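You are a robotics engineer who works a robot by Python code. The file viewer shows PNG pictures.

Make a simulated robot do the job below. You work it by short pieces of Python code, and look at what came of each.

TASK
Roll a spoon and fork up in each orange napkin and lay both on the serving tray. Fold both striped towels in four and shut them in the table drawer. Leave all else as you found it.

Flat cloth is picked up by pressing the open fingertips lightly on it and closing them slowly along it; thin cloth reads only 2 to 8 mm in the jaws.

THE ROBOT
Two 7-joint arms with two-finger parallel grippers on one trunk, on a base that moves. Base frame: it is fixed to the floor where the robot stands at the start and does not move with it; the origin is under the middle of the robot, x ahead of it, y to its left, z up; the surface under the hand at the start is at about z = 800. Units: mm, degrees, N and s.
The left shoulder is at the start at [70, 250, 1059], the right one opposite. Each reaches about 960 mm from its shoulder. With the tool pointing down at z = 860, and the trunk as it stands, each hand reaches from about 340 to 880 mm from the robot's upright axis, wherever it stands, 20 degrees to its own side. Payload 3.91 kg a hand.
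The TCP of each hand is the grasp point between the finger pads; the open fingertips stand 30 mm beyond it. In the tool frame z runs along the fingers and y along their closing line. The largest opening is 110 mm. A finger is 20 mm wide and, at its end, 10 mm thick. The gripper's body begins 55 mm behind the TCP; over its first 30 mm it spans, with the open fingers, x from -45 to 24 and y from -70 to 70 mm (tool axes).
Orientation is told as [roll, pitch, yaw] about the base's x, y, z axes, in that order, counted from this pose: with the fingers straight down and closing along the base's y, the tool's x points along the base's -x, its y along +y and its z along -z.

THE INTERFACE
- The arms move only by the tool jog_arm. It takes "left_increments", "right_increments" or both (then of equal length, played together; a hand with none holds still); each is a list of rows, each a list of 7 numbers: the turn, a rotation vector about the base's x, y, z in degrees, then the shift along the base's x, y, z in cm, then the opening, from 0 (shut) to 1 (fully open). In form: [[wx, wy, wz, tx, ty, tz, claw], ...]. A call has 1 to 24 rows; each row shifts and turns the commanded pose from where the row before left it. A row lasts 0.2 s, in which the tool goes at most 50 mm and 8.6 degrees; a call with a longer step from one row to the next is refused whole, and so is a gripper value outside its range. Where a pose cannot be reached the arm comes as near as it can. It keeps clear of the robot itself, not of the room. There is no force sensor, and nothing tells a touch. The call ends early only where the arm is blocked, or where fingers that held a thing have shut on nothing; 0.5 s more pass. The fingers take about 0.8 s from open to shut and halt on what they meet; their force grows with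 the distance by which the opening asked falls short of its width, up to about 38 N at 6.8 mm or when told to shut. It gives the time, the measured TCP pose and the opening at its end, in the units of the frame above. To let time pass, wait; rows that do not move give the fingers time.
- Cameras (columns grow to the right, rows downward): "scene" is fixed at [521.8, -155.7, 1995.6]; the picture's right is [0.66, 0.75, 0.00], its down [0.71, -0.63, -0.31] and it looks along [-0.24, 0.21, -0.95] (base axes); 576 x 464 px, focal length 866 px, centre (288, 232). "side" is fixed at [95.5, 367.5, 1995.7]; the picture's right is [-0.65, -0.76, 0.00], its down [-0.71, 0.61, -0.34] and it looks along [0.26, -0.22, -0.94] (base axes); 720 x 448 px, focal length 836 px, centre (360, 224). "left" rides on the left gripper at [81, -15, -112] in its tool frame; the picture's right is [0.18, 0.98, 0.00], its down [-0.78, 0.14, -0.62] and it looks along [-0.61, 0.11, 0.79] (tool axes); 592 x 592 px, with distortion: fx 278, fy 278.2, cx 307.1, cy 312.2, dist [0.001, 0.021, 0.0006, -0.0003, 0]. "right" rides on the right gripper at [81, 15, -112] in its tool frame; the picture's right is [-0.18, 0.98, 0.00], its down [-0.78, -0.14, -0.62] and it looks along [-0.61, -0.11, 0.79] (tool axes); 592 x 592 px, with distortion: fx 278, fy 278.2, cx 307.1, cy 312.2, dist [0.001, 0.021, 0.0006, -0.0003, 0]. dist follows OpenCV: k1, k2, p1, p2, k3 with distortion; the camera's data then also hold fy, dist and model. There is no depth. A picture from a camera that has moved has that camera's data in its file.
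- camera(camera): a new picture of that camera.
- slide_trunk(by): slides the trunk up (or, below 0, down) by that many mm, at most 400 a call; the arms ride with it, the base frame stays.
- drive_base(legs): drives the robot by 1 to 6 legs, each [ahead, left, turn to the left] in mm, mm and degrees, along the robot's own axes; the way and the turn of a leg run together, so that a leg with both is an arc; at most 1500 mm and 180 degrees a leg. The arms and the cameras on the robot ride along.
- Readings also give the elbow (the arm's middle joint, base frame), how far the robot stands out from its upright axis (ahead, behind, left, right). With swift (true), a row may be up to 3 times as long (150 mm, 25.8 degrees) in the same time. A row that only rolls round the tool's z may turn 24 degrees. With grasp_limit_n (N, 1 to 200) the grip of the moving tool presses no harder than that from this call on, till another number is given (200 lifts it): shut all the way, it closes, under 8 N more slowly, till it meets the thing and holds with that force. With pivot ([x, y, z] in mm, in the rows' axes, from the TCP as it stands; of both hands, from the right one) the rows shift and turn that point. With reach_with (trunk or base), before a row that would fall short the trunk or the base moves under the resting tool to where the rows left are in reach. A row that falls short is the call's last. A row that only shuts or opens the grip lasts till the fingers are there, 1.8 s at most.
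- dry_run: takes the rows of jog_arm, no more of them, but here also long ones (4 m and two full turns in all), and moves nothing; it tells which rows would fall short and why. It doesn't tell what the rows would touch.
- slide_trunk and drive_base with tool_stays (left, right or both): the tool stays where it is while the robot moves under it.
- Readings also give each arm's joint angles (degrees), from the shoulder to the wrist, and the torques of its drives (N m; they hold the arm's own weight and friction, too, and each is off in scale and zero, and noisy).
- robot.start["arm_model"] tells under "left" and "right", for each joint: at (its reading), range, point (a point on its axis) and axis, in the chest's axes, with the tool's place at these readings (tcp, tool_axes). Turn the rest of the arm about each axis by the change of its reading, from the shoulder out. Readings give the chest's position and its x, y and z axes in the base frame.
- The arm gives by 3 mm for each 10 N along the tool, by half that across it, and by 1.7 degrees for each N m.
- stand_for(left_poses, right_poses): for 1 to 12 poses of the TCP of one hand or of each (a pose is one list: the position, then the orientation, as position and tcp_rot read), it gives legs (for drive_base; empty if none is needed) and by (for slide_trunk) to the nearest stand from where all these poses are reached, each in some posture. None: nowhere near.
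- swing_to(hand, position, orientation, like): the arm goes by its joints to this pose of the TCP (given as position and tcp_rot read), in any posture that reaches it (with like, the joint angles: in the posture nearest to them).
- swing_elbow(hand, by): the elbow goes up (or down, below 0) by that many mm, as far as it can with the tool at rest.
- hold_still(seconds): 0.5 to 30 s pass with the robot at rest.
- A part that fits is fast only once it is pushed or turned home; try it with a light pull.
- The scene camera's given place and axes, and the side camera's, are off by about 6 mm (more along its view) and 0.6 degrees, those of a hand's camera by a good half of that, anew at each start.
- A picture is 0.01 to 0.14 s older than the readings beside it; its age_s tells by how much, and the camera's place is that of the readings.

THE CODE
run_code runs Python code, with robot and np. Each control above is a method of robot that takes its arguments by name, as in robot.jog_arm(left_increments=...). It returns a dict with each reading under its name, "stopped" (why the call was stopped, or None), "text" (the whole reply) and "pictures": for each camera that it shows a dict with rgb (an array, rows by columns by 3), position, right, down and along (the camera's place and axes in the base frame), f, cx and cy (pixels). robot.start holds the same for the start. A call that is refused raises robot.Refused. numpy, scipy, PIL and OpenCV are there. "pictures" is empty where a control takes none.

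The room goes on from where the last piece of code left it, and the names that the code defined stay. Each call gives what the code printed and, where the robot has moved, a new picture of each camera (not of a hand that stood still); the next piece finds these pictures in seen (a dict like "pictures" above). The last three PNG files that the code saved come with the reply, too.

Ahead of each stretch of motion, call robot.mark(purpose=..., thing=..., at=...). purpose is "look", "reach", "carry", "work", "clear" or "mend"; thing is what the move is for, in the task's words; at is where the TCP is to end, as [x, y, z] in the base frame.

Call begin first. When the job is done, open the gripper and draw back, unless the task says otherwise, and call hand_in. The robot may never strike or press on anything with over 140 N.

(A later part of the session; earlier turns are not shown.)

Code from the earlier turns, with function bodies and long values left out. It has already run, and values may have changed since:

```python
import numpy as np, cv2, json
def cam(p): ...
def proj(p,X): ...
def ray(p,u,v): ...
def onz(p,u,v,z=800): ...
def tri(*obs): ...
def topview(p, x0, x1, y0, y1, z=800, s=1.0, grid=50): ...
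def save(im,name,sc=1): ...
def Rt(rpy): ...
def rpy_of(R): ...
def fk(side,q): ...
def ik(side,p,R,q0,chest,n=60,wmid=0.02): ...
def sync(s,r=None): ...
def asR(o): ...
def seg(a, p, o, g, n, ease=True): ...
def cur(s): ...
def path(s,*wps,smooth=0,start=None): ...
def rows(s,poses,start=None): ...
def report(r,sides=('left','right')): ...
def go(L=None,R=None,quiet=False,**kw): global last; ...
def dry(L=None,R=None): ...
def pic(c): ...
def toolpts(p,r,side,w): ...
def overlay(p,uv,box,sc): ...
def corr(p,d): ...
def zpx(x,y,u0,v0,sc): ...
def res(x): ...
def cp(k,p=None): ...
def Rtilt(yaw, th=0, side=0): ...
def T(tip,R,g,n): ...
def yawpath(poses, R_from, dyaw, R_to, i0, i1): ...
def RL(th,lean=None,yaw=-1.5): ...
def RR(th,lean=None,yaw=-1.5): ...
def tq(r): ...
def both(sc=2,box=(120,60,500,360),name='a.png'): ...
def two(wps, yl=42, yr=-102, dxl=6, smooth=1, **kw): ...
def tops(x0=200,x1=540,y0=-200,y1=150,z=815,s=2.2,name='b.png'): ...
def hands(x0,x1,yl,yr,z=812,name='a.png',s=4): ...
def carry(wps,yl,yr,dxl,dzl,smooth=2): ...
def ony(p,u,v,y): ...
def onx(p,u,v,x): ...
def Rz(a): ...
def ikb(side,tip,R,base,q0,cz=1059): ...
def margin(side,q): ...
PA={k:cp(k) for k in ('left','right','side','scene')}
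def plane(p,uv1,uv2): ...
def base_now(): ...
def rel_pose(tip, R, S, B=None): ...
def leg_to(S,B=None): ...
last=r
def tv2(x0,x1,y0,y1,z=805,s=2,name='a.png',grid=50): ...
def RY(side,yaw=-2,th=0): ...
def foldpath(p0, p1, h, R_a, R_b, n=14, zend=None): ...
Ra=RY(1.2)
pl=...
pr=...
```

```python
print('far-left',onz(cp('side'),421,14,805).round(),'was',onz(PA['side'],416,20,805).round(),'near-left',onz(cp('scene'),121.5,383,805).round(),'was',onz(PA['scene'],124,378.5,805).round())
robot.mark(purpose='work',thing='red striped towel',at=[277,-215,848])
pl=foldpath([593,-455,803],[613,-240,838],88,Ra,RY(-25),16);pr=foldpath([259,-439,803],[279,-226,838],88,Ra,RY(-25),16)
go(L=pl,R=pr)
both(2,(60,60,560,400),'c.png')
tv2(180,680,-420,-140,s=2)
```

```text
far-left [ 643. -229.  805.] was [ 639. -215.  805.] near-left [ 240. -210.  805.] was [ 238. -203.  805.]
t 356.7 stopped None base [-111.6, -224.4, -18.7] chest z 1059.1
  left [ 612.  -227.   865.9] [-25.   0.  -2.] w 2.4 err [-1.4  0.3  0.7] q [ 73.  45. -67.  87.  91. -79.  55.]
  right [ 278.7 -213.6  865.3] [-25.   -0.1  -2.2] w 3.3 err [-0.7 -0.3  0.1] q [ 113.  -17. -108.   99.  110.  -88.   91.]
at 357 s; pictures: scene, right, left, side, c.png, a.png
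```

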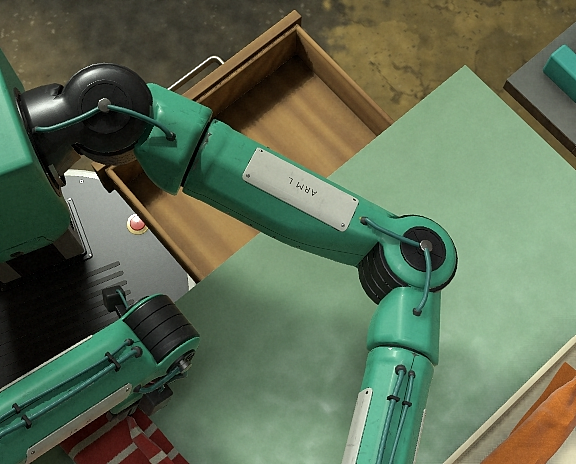

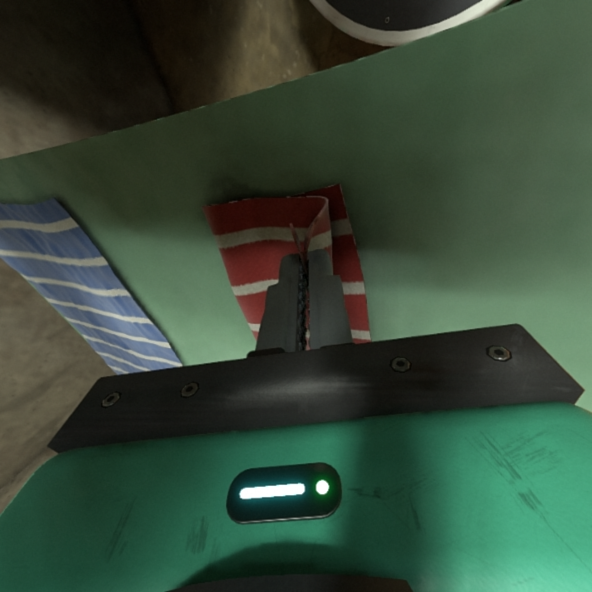

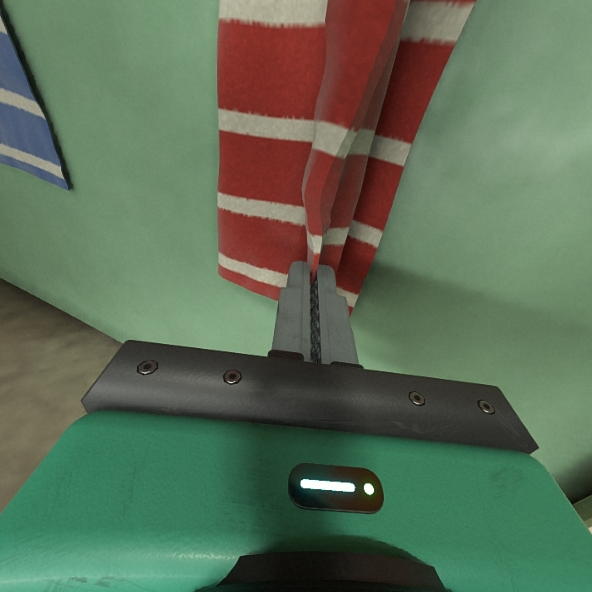

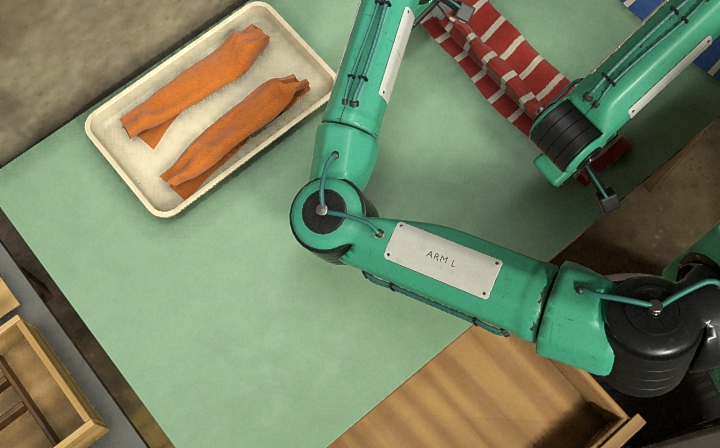

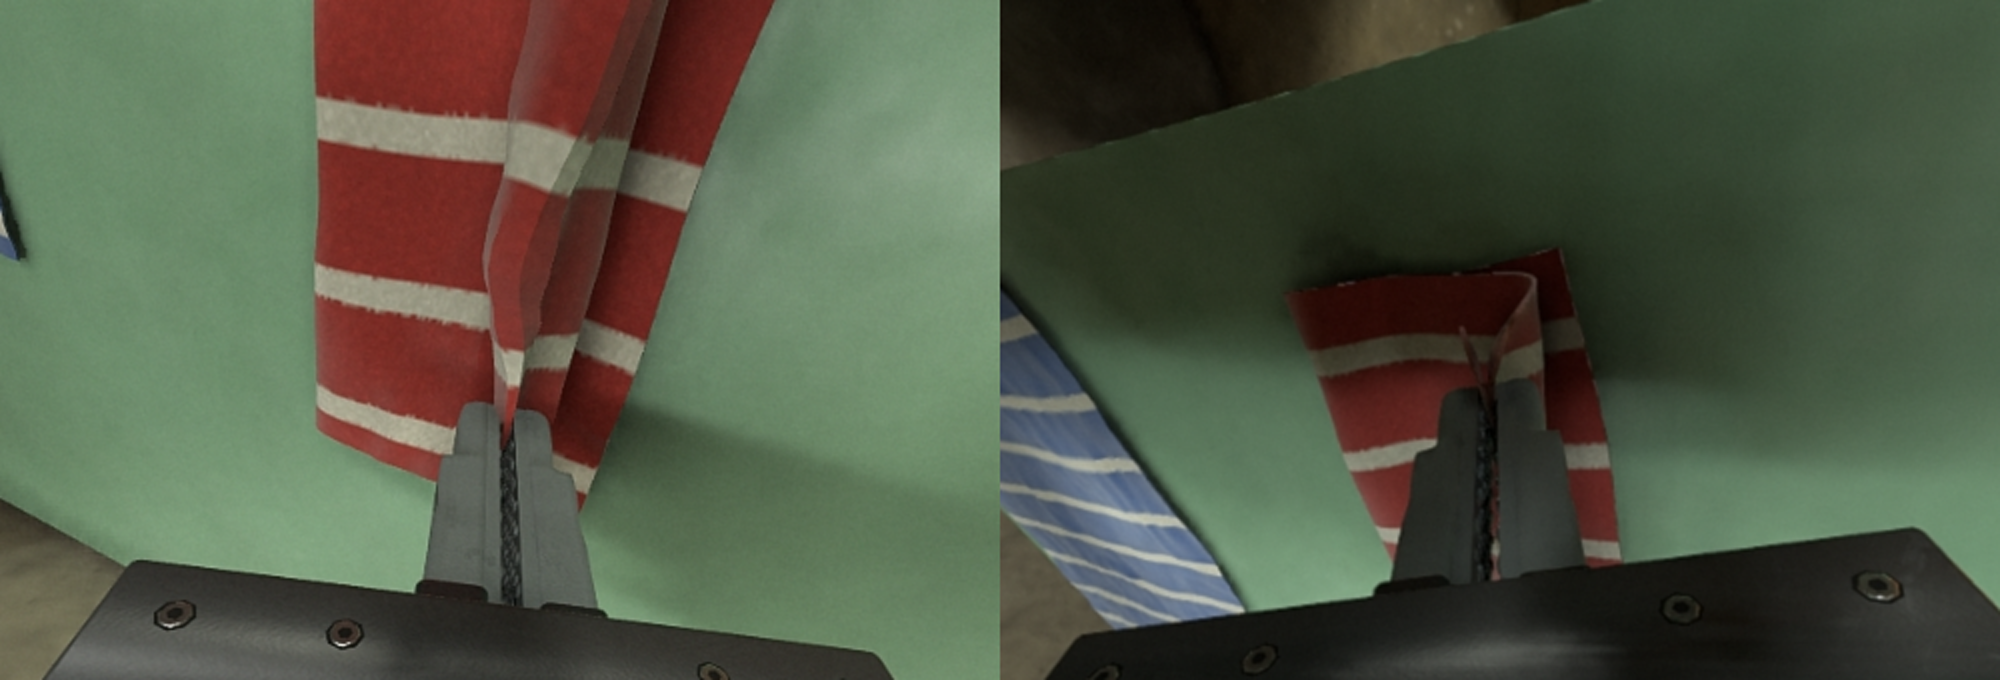

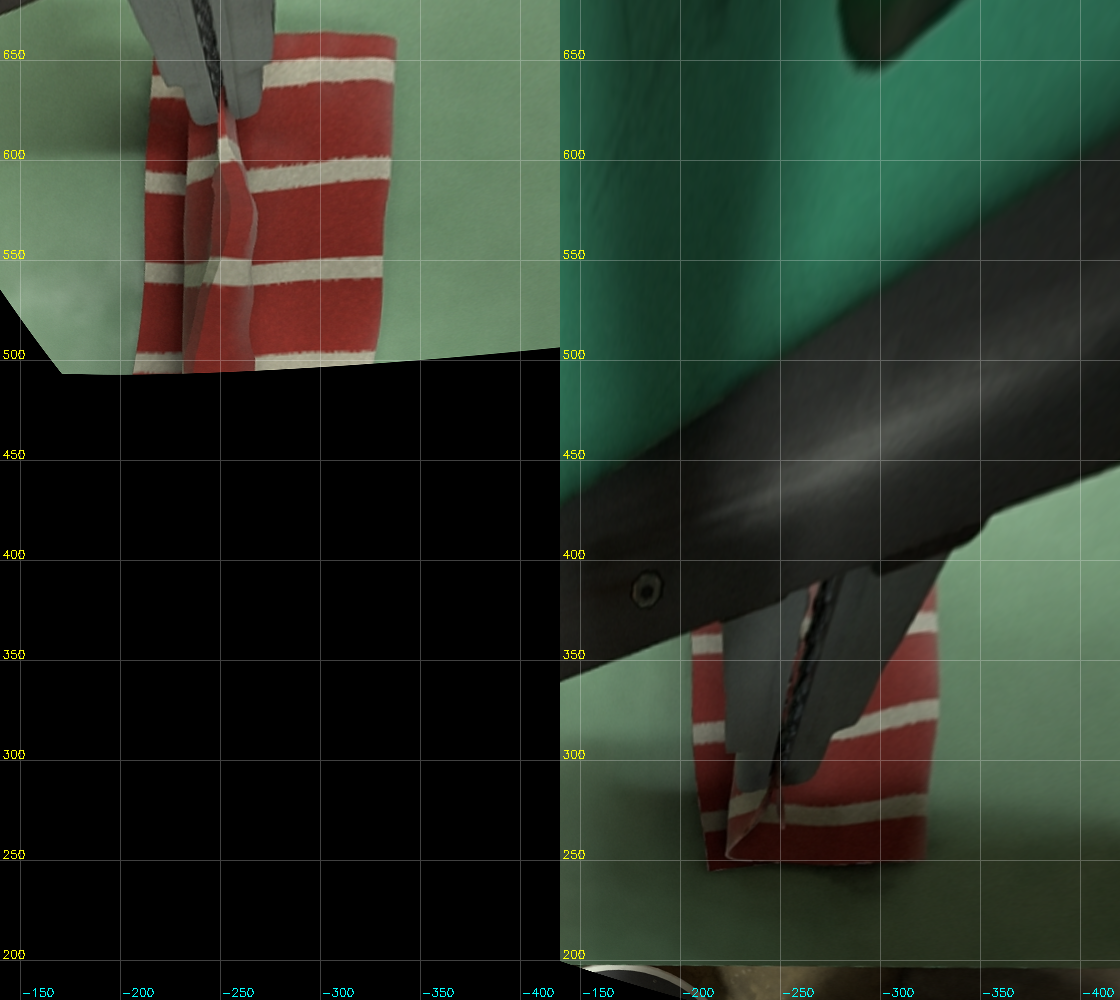

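```python
pl=path('left',T([608,-290,888],RY(-14),0,3),T([604,-338,926],RY(-3),0,3),T([602,-364,908],RY(0),0,2),smooth=1)
pr=path('right',T([274,-278,888],RY(-14),0,3),T([270,-328,926],RY(-3),0,3),T([268,-355,908],RY(0),0,2),smooth=1)
pl+=path('left',T([605,-325,880],RY(-8),0,3),T([609,-285,843],RY(-18),0,3),T([611,-256,824],RY(-25),0,3),start=pl[-1],smooth=1)
pr+=path('right',T([271,-316,880],RY(-8),0,3),T([275,-277,843],RY(-18),0,3),T([277,-248,824],RY(-25),0,3),start=pr[-1],smooth=1)
go(L=pl,R=pr)
both(2,(60,60,560,400),'c.png')
save(np.hstack([topview(cp('left'),480,680,-400,-160,z=806,s=3.5,grid=20),topview(cp('right'),200,400,-400,-160,z=806,s=3.5,grid=20)]),'a.png')
```

```text
t 360.8 stopped None base [-111.6, -224.4, -18.7] chest z 1059.2
  left [ 610.  -242.7  852.6] [-25.   -0.2  -1.7] w 2.4 err [-1.4  0.6  1.4] q [ 72.  43. -67.  86.  89. -78.  56.]
  right [ 276.7 -235.4  851.2] [-25.2   0.   -2.2] w 3.3 err [-0.7 -0.1  0. ] q [ 111.  -15. -109.  102.  108.  -88.   92.]
at 361 s; pictures: scene, right, left, side, c.png, a.png
```

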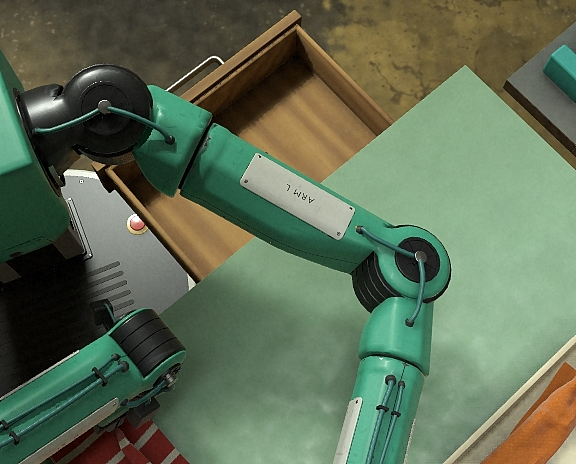

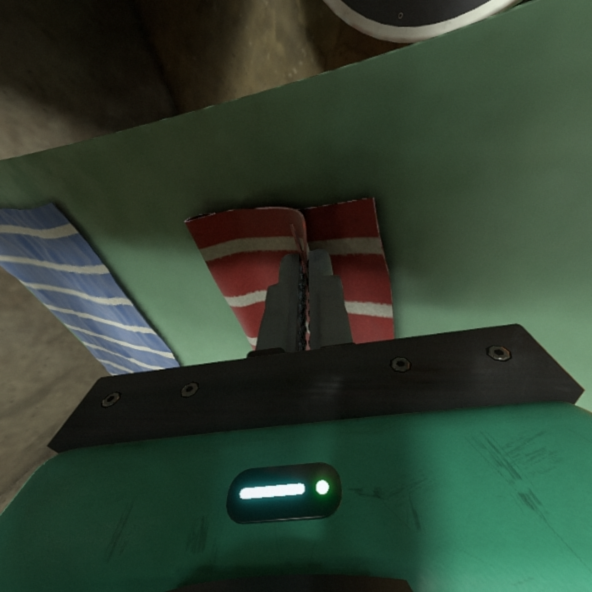

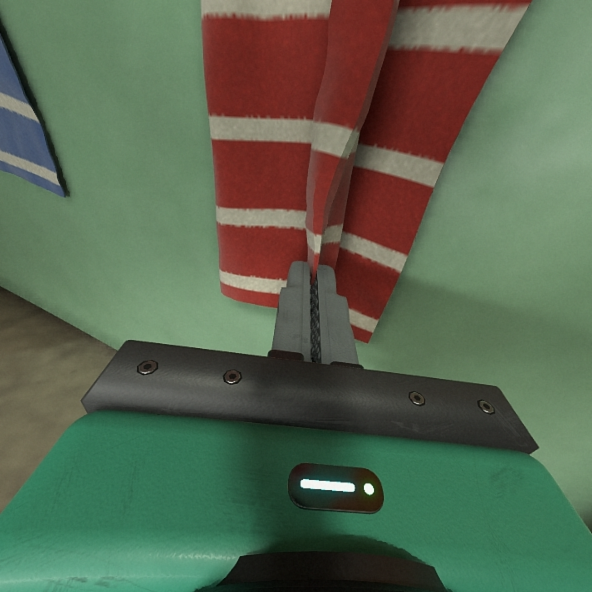

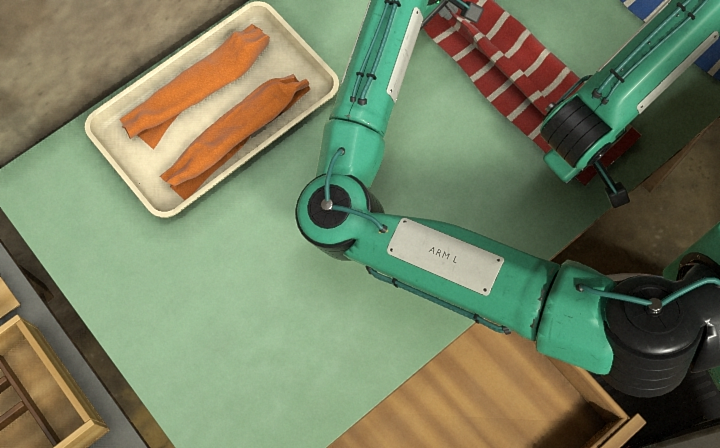

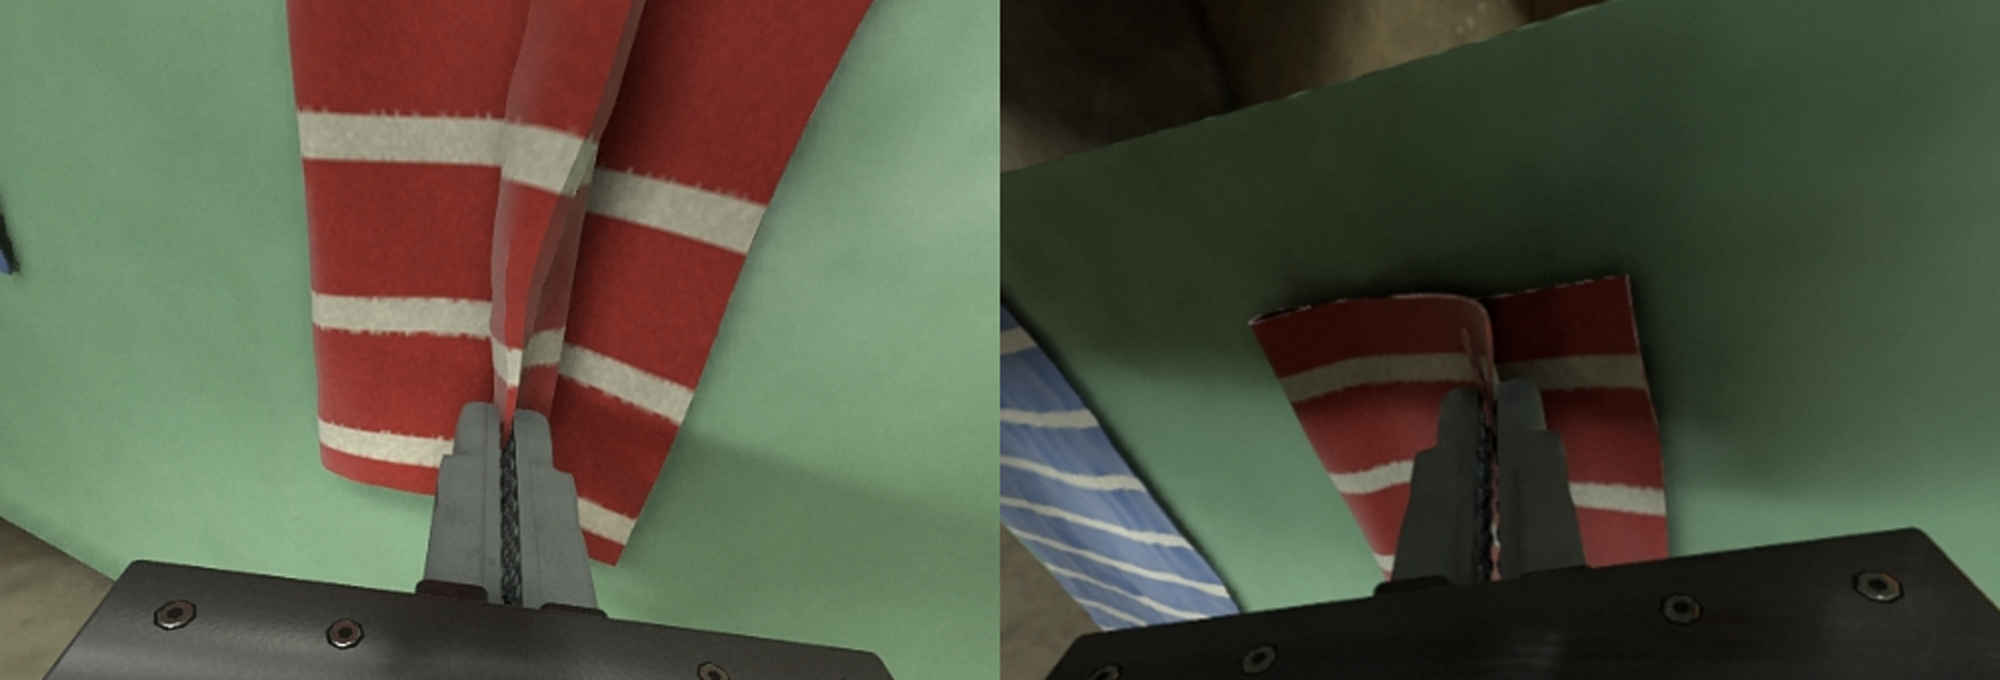

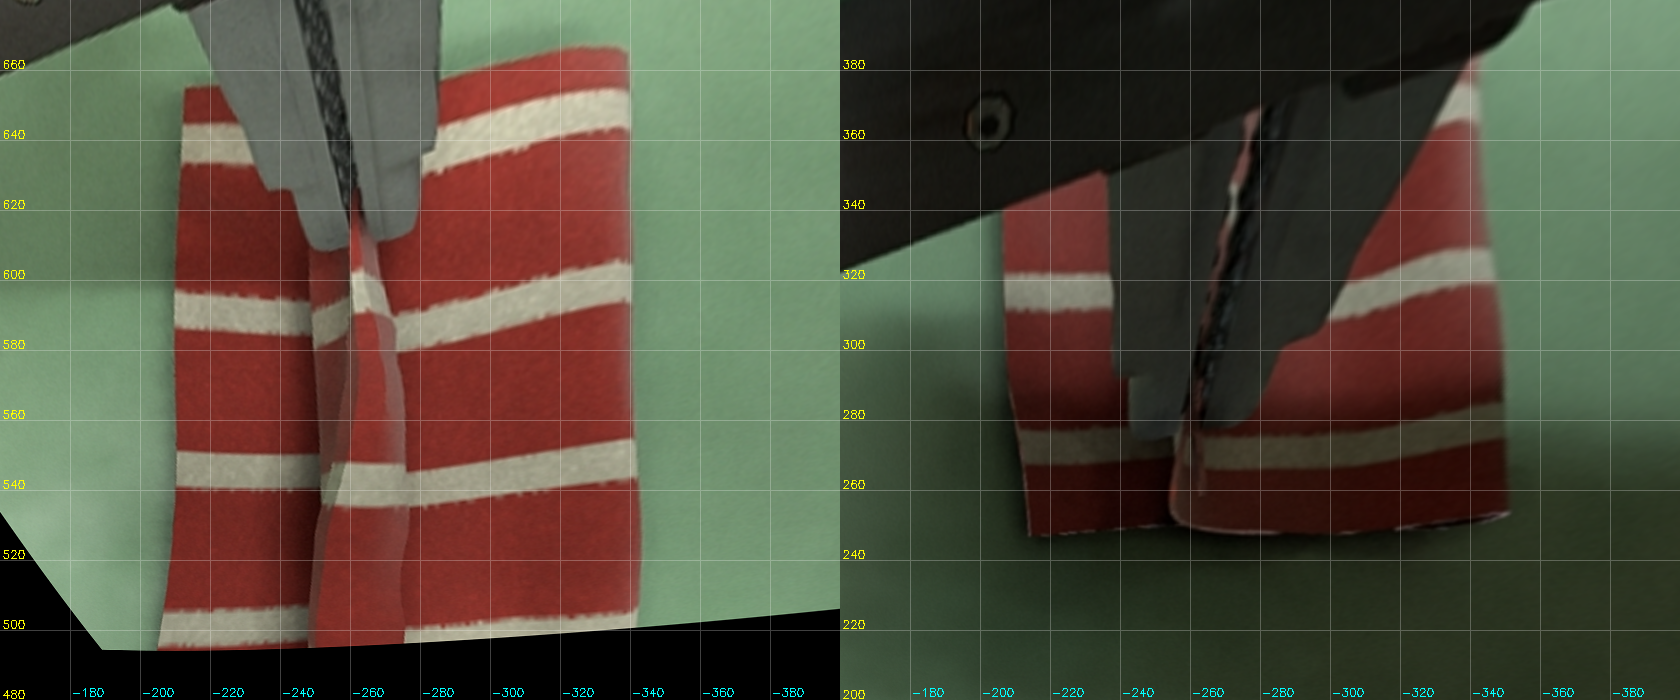

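```python
Rb=RY(-32)
pl=path('left',T([613,-236,815],Rb,0,2),T([613,-238,817],Rb,16,2),T([613,-218,832],Rb,18,3))
pr=path('right',T([277,-238,815],Rb,0,2),T([277,-240,817],Rb,16,2),T([277,-220,832],Rb,18,3))
go(L=pl,R=pr,quiet=True)
robot.mark(purpose='clear',thing='red striped towel',at=[300,-260,950])
pl=path('left',T([613,-205,880],RY(-20),24,2),T([620,-225,925],RY(-5),30,3),smooth=1)
pr=path('right',T([280,-222,880],RY(-20),24,2),T([320,-280,925],RY(-5),30,3),smooth=1)
go(L=pl,R=pr)
both(1.6,(0,0,592,400),'c.png')
tv2(180,700,-420,-140,z=808,s=2)
```

```text
t 365.2 stopped None base [-111.6, -224.5, -18.7] chest z 1059.3
  left [ 619.  -223.8  954.5] [-5.2 -0.1 -1.8] w 28.5 err [-1.1 -1.4 -0.4] q [  87.   37.  -72.   80.   87. -101.   60.]
  right [ 319.4 -279.   954.4] [-5.  -0.1 -1.9] w 28.8 err [-0.7 -1.6 -0.5] q [111.   5. -96. 106. 108. -86.  81.]
at 365 s; pictures: scene, right, left, side, c.png, a.png
```

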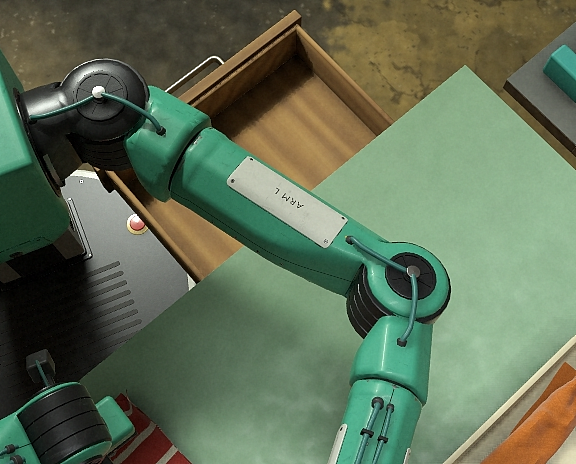

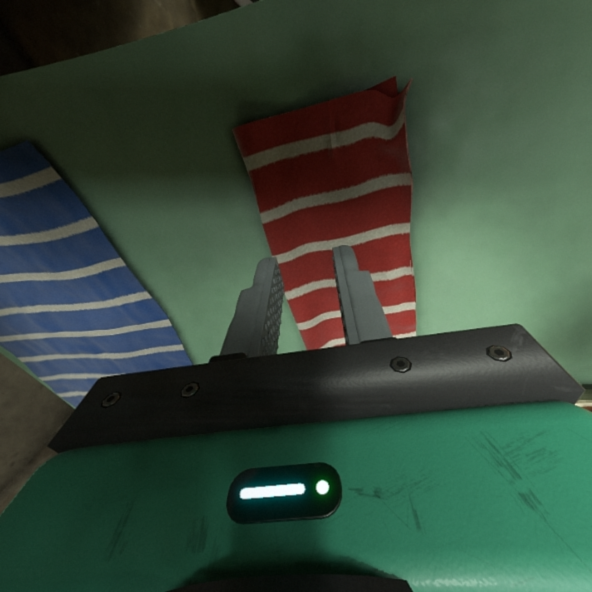

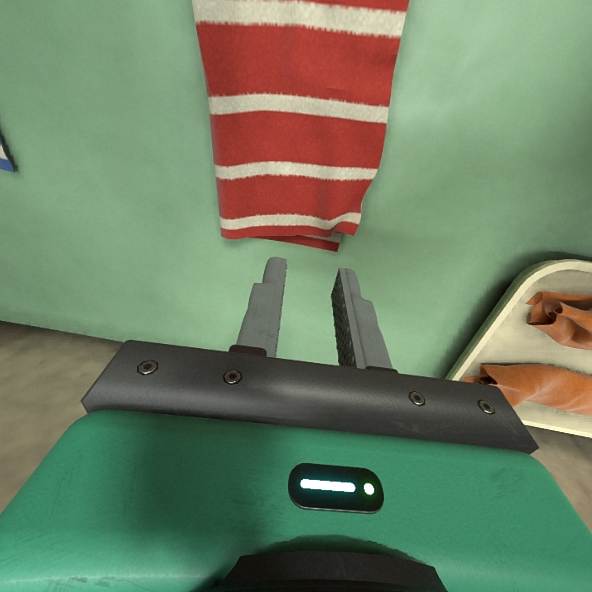

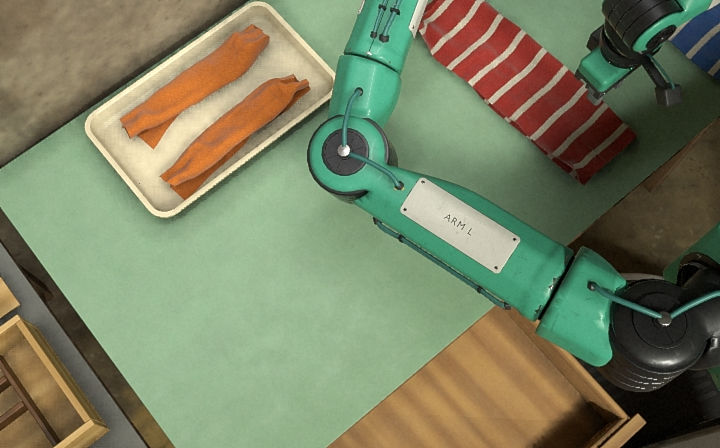

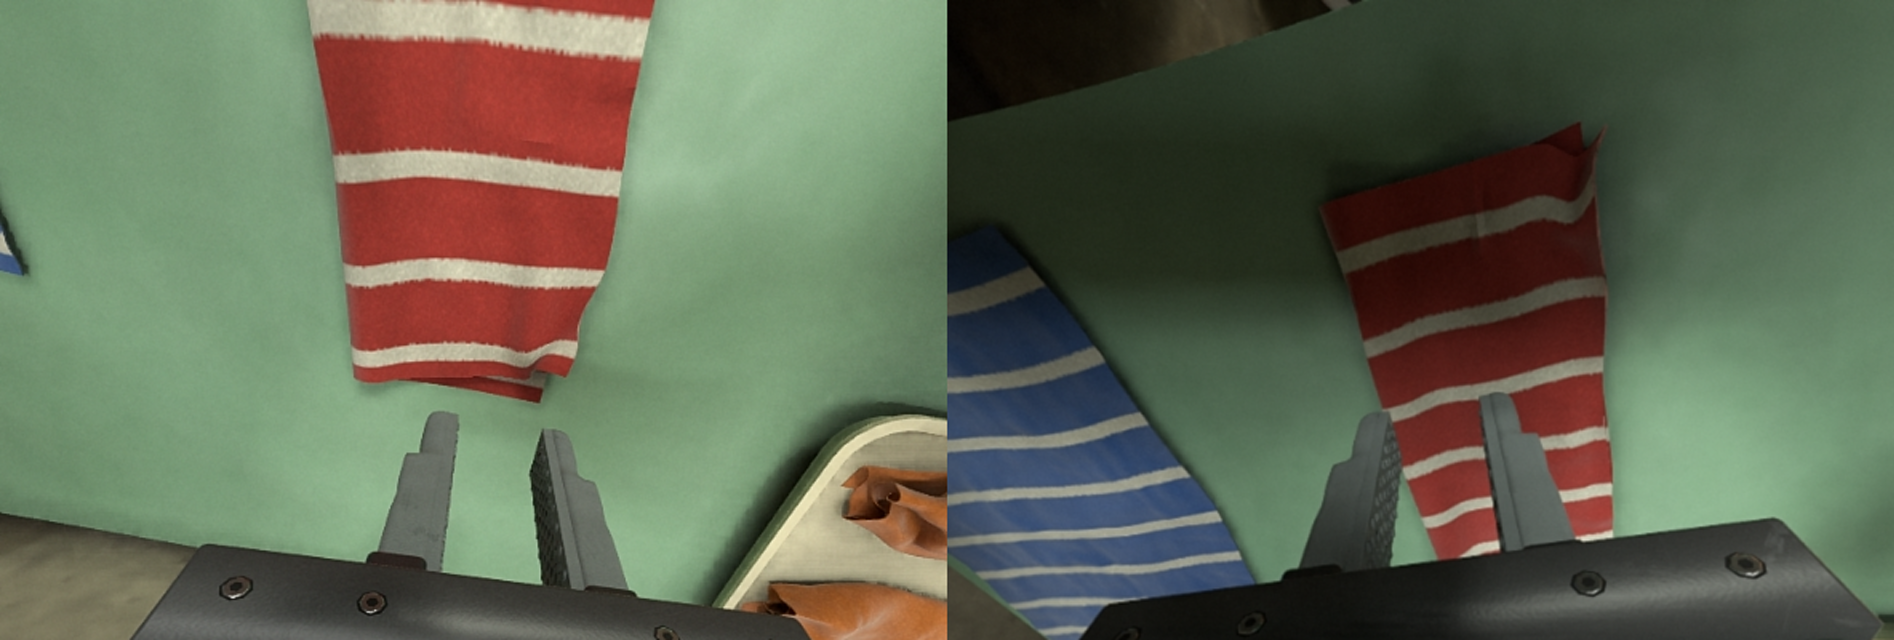

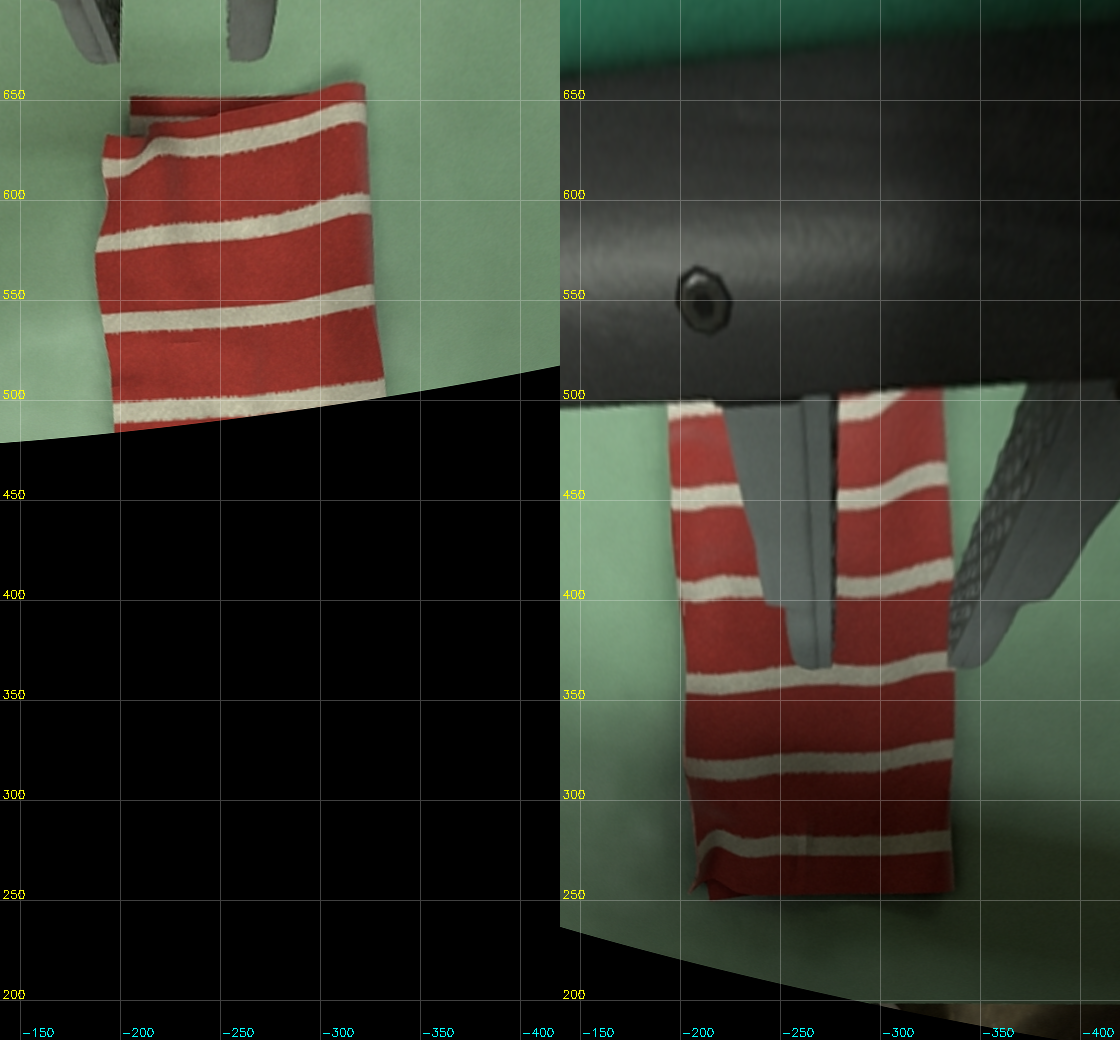

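```python
robot.mark(purpose='reach',thing='red striped towel',at=[268,-270,860])
RLp=RL(2.3,lean=0,yaw=0)
pl=path('left',T([450,-235,915],Rt([0,0,-45]),36,6),T([270,-270,836],RLp,40,8),smooth=2)
pr=path('right',T([400,-470,935],Rt([0,0,40]),36,6),T([450,-500,925],RR(2,lean=0,yaw=0),44,7),smooth=1)
r=dry(L=pl,R=pr)
if 'every row' in r['text']:
    go(L=pl,R=pr)
    tv2(200,700,-400,-140,z=806,s=2.4,grid=20)
```

```text
Traceback (most recent call last):
  File "code124", line 6, in <module>
    r=dry(L=pl,R=pr)
  File "code4", line 64, in dry
    r=robot.dry_run(**args);print(r['text'][:900]);return r
Refused: give rows for one hand, or as many for the one as for the other
at 365 s; pictures: none, as the robot has not moved
```

```python
def pad(a,b):
    n=max(len(a),len(b));return a+[a[-1]]*(n-len(a)),b+[b[-1]]*(n-len(b))
def ok(L=None,R=None):
    if L and R: L,R=pad(L,R)
    return 'every row' in dry(L=L,R=R)['text']
if ok(pl,pr):
    go(L=pl,R=pr)
    tv2(200,700,-400,-140,z=806,s=2.4,grid=20)
```

```text
every row is in reach
Traceback (most recent call last):
  File "code125", line 8, in <module>
    go(L=pl,R=pr)
    ~~^^^^^^^^^^^
  File "code4", line 47, in go
    assert np.linalg.norm(rr[:,:3],axis=1).max()<=8.6,('turn',s,np.linalg.norm(rr[:,:3],axis=1).round(1))
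           ^^^^^^^^^^^^^^^^^^^^^^^^^^^^^^^^^^^^^^^^^^
AssertionError: ('turn', 'left', array([5.2, 7.6, 8.8, 8.8, 7.6, 5.2, 3.8, 5.4, 6.4, 7. , 7. , 6.4, 5.4, 3.8]))
at 365 s; pictures: scene, side
```

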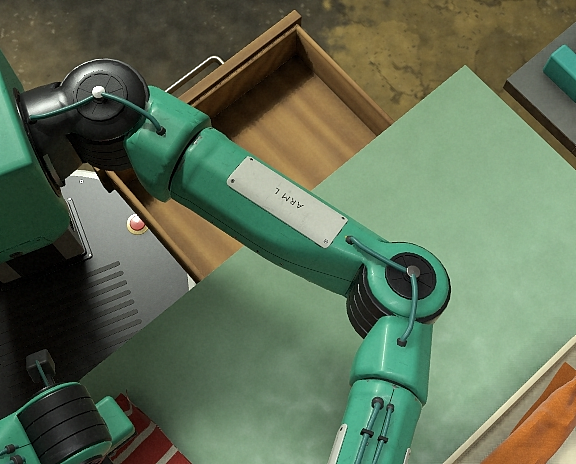

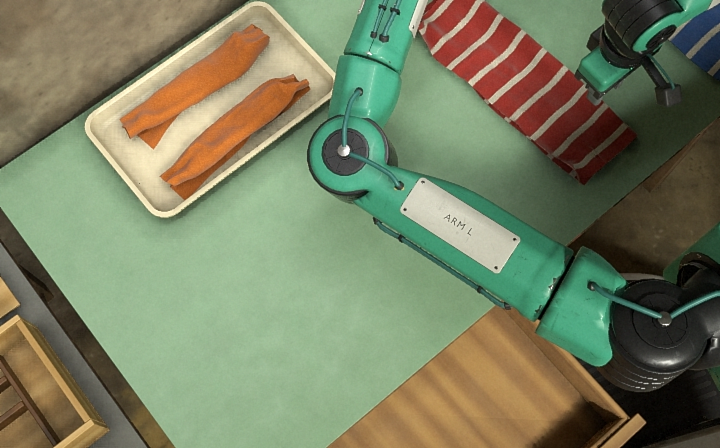

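```python
pl=path('left',T([450,-235,915],Rt([0,0,-45]),36,7),T([270,-270,836],RLp,40,8),smooth=2)
pr=path('right',T([400,-470,935],Rt([0,0,40]),36,7),T([450,-500,925],RR(2,lean=0,yaw=0),44,8),smooth=1)
go(L=pl,R=pr)
tv2(200,700,-400,-140,z=806,s=2.4,grid=20)
```

```text
t 369.4 stopped None base [-111.6, -224.4, -18.7] chest z 1060.1
  left [ 267.5 -270.4  866.7] [  2.3  -0.3 -89.9] w 40.5 err [-1.3 -0.4  0.7] q [ 82.  31. -83. 134.  85. -98.  31.]
  right [ 448.5 -500.6  955.5] [-1.7 -0.2 89.8] w 43.8 err [-0.5 -0.6  0.5] q [101.  26. -93.  91.  99. -91. -44.]
at 369 s; pictures: scene, right, left, side, a.png
```

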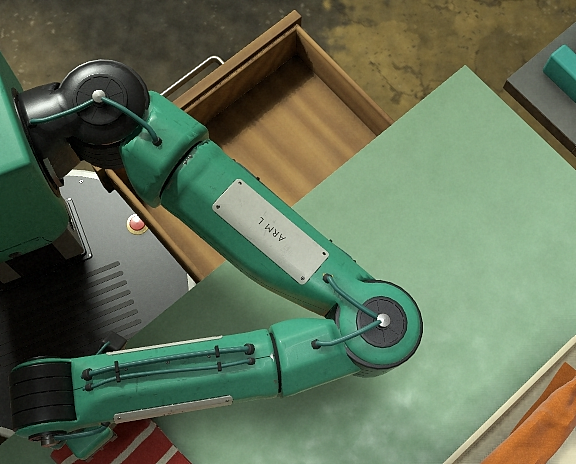

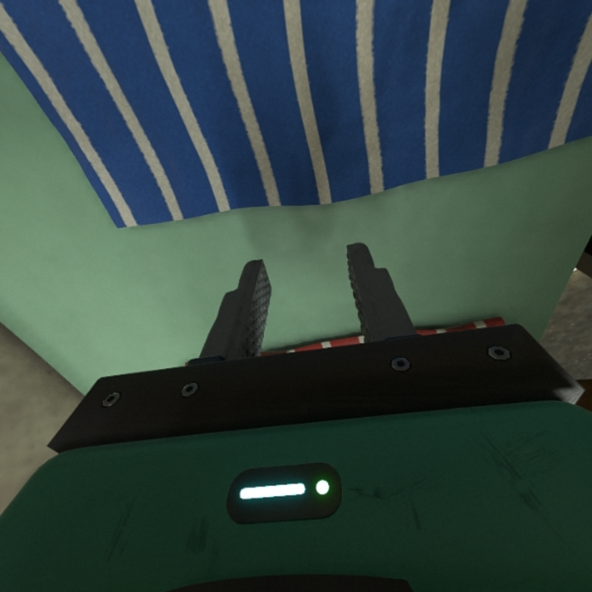

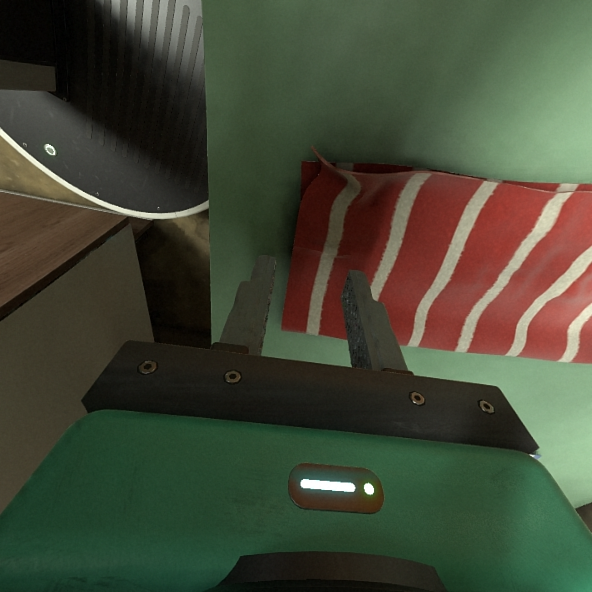

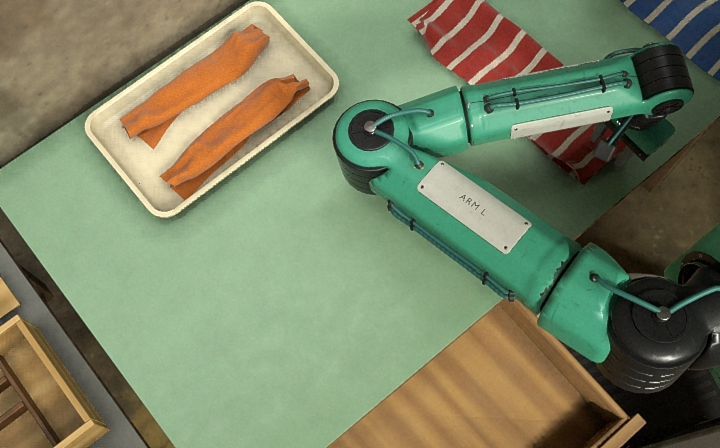

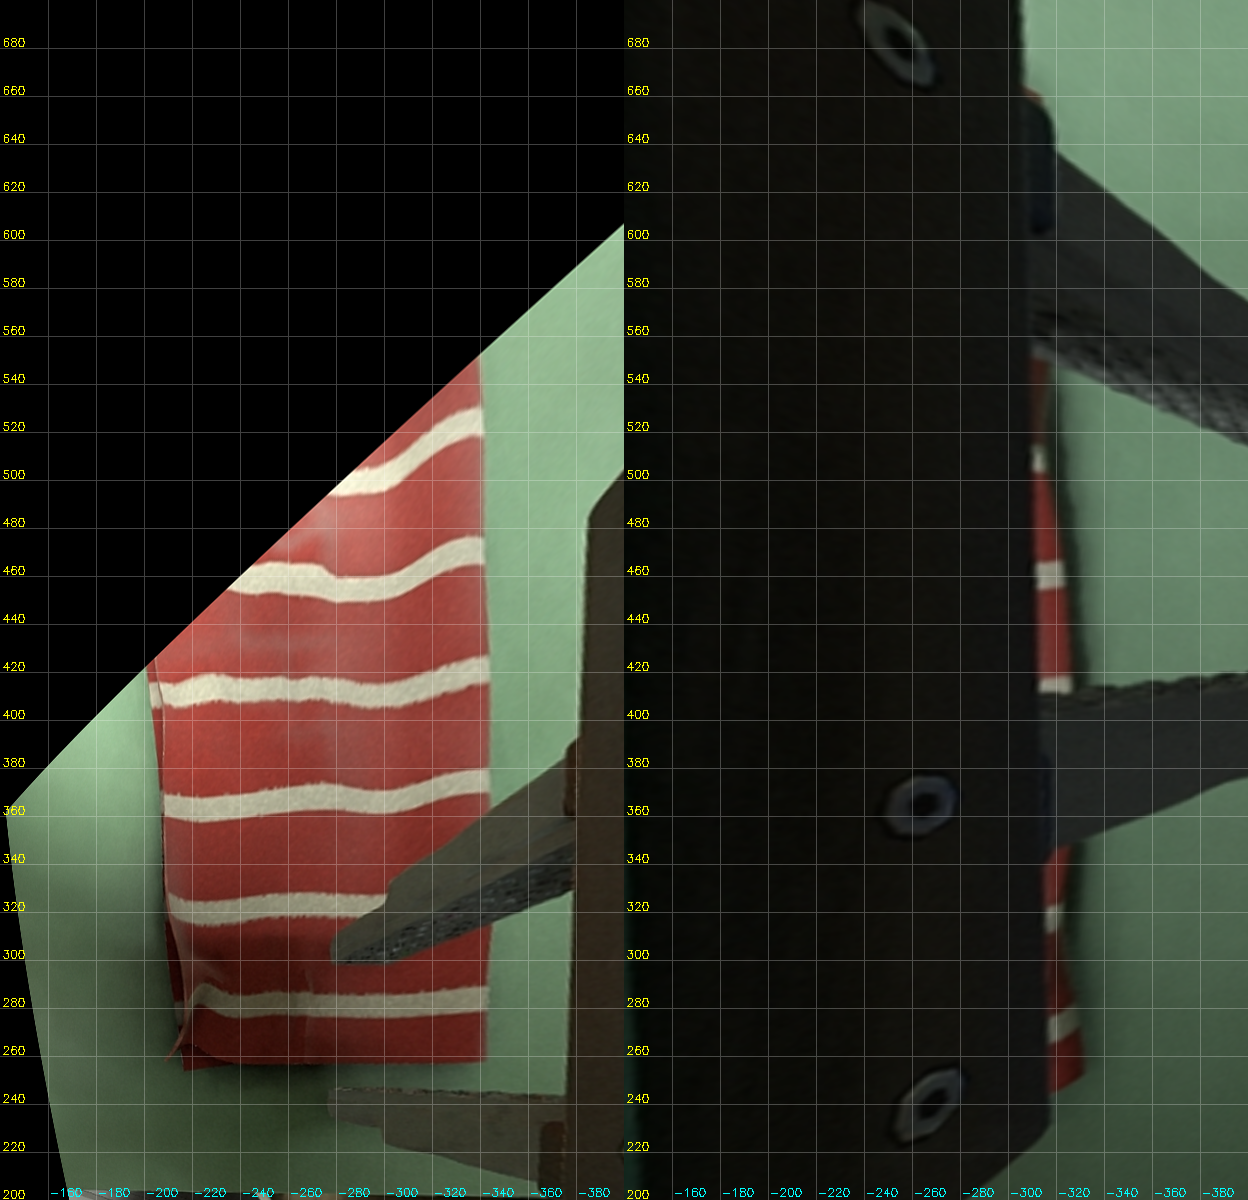

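```python
go(L=path('left',T([275,-274,814],RLp,42,2),T([275,-274,799.8],RLp,42,3),T([293,-274,799.3],RLp,0,10)))
save(pic('left')['rgb'][100:380,160:480],'a.png',3)
```

```text
t 372.6 stopped None base [-111.6, -224.4, -18.7] chest z 1060.1
  left [ 289.4 -274.8  832.4] [  2.2   0.  -90. ] w 4.2 err [-2.4 -0.8  3.1] q [ 79.  33. -86. 131.  80. -96.  26.]
at 373 s; pictures: scene, left, side, a.png
```

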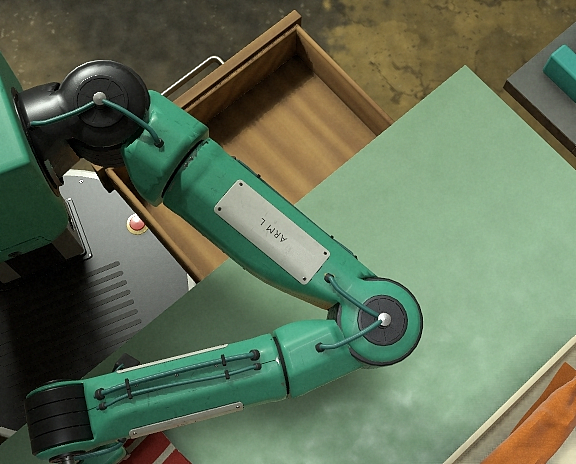

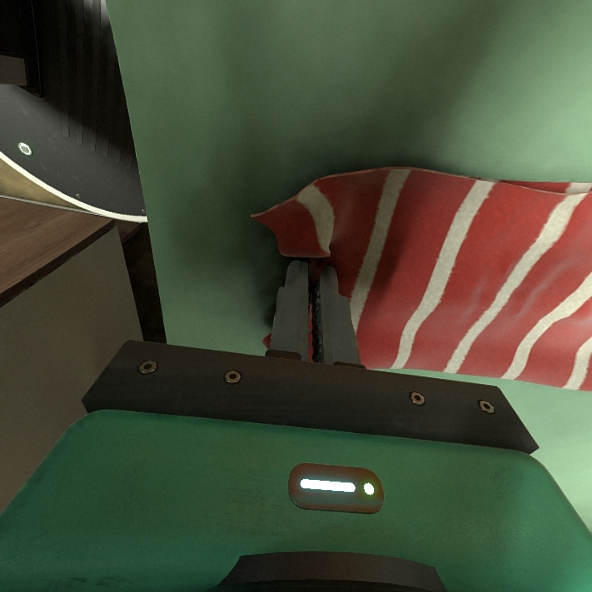

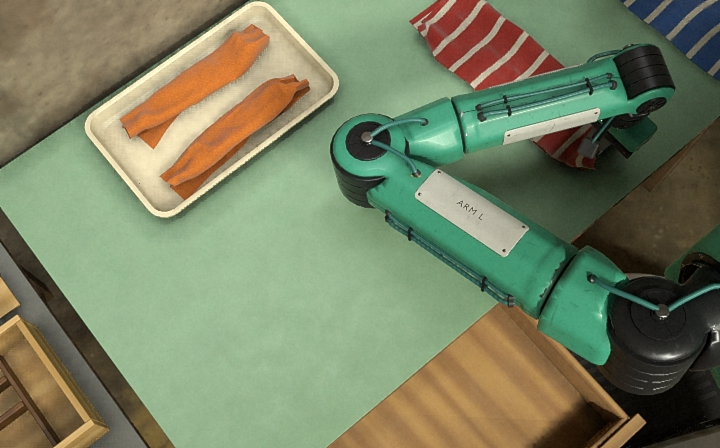

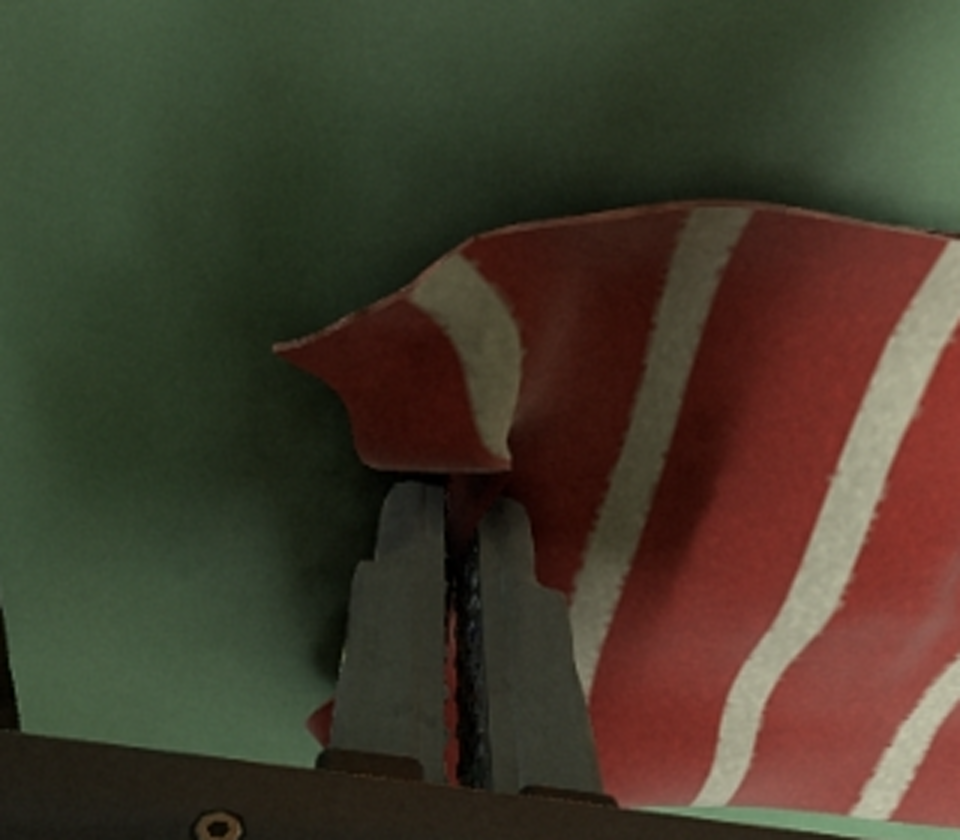

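```python
robot.mark(purpose='work',thing='red striped towel',at=[625,-262,845])
go(L=path('left',T([305,-274,825],RLp,0,2),T([440,-271,952],RL(0,lean=0,yaw=1),0,6),smooth=1))
both(1.6,(0,0,592,592),'c.png')
save(pic('side')['rgb'][0:230,380:680],'a.png',4)
```

```text
t 374.8 stopped None base [-111.6, -224.4, -18.7] chest z 1058.5
  left [ 439.  -271.5  983. ] [  0.2  -0.1 -89.2] w 3.6 err [-1.  -0.5  1. ] q [  96.   37.  -79.  108.   98. -102.    2.]
at 375 s; pictures: scene, left, side, c.png, a.png
```

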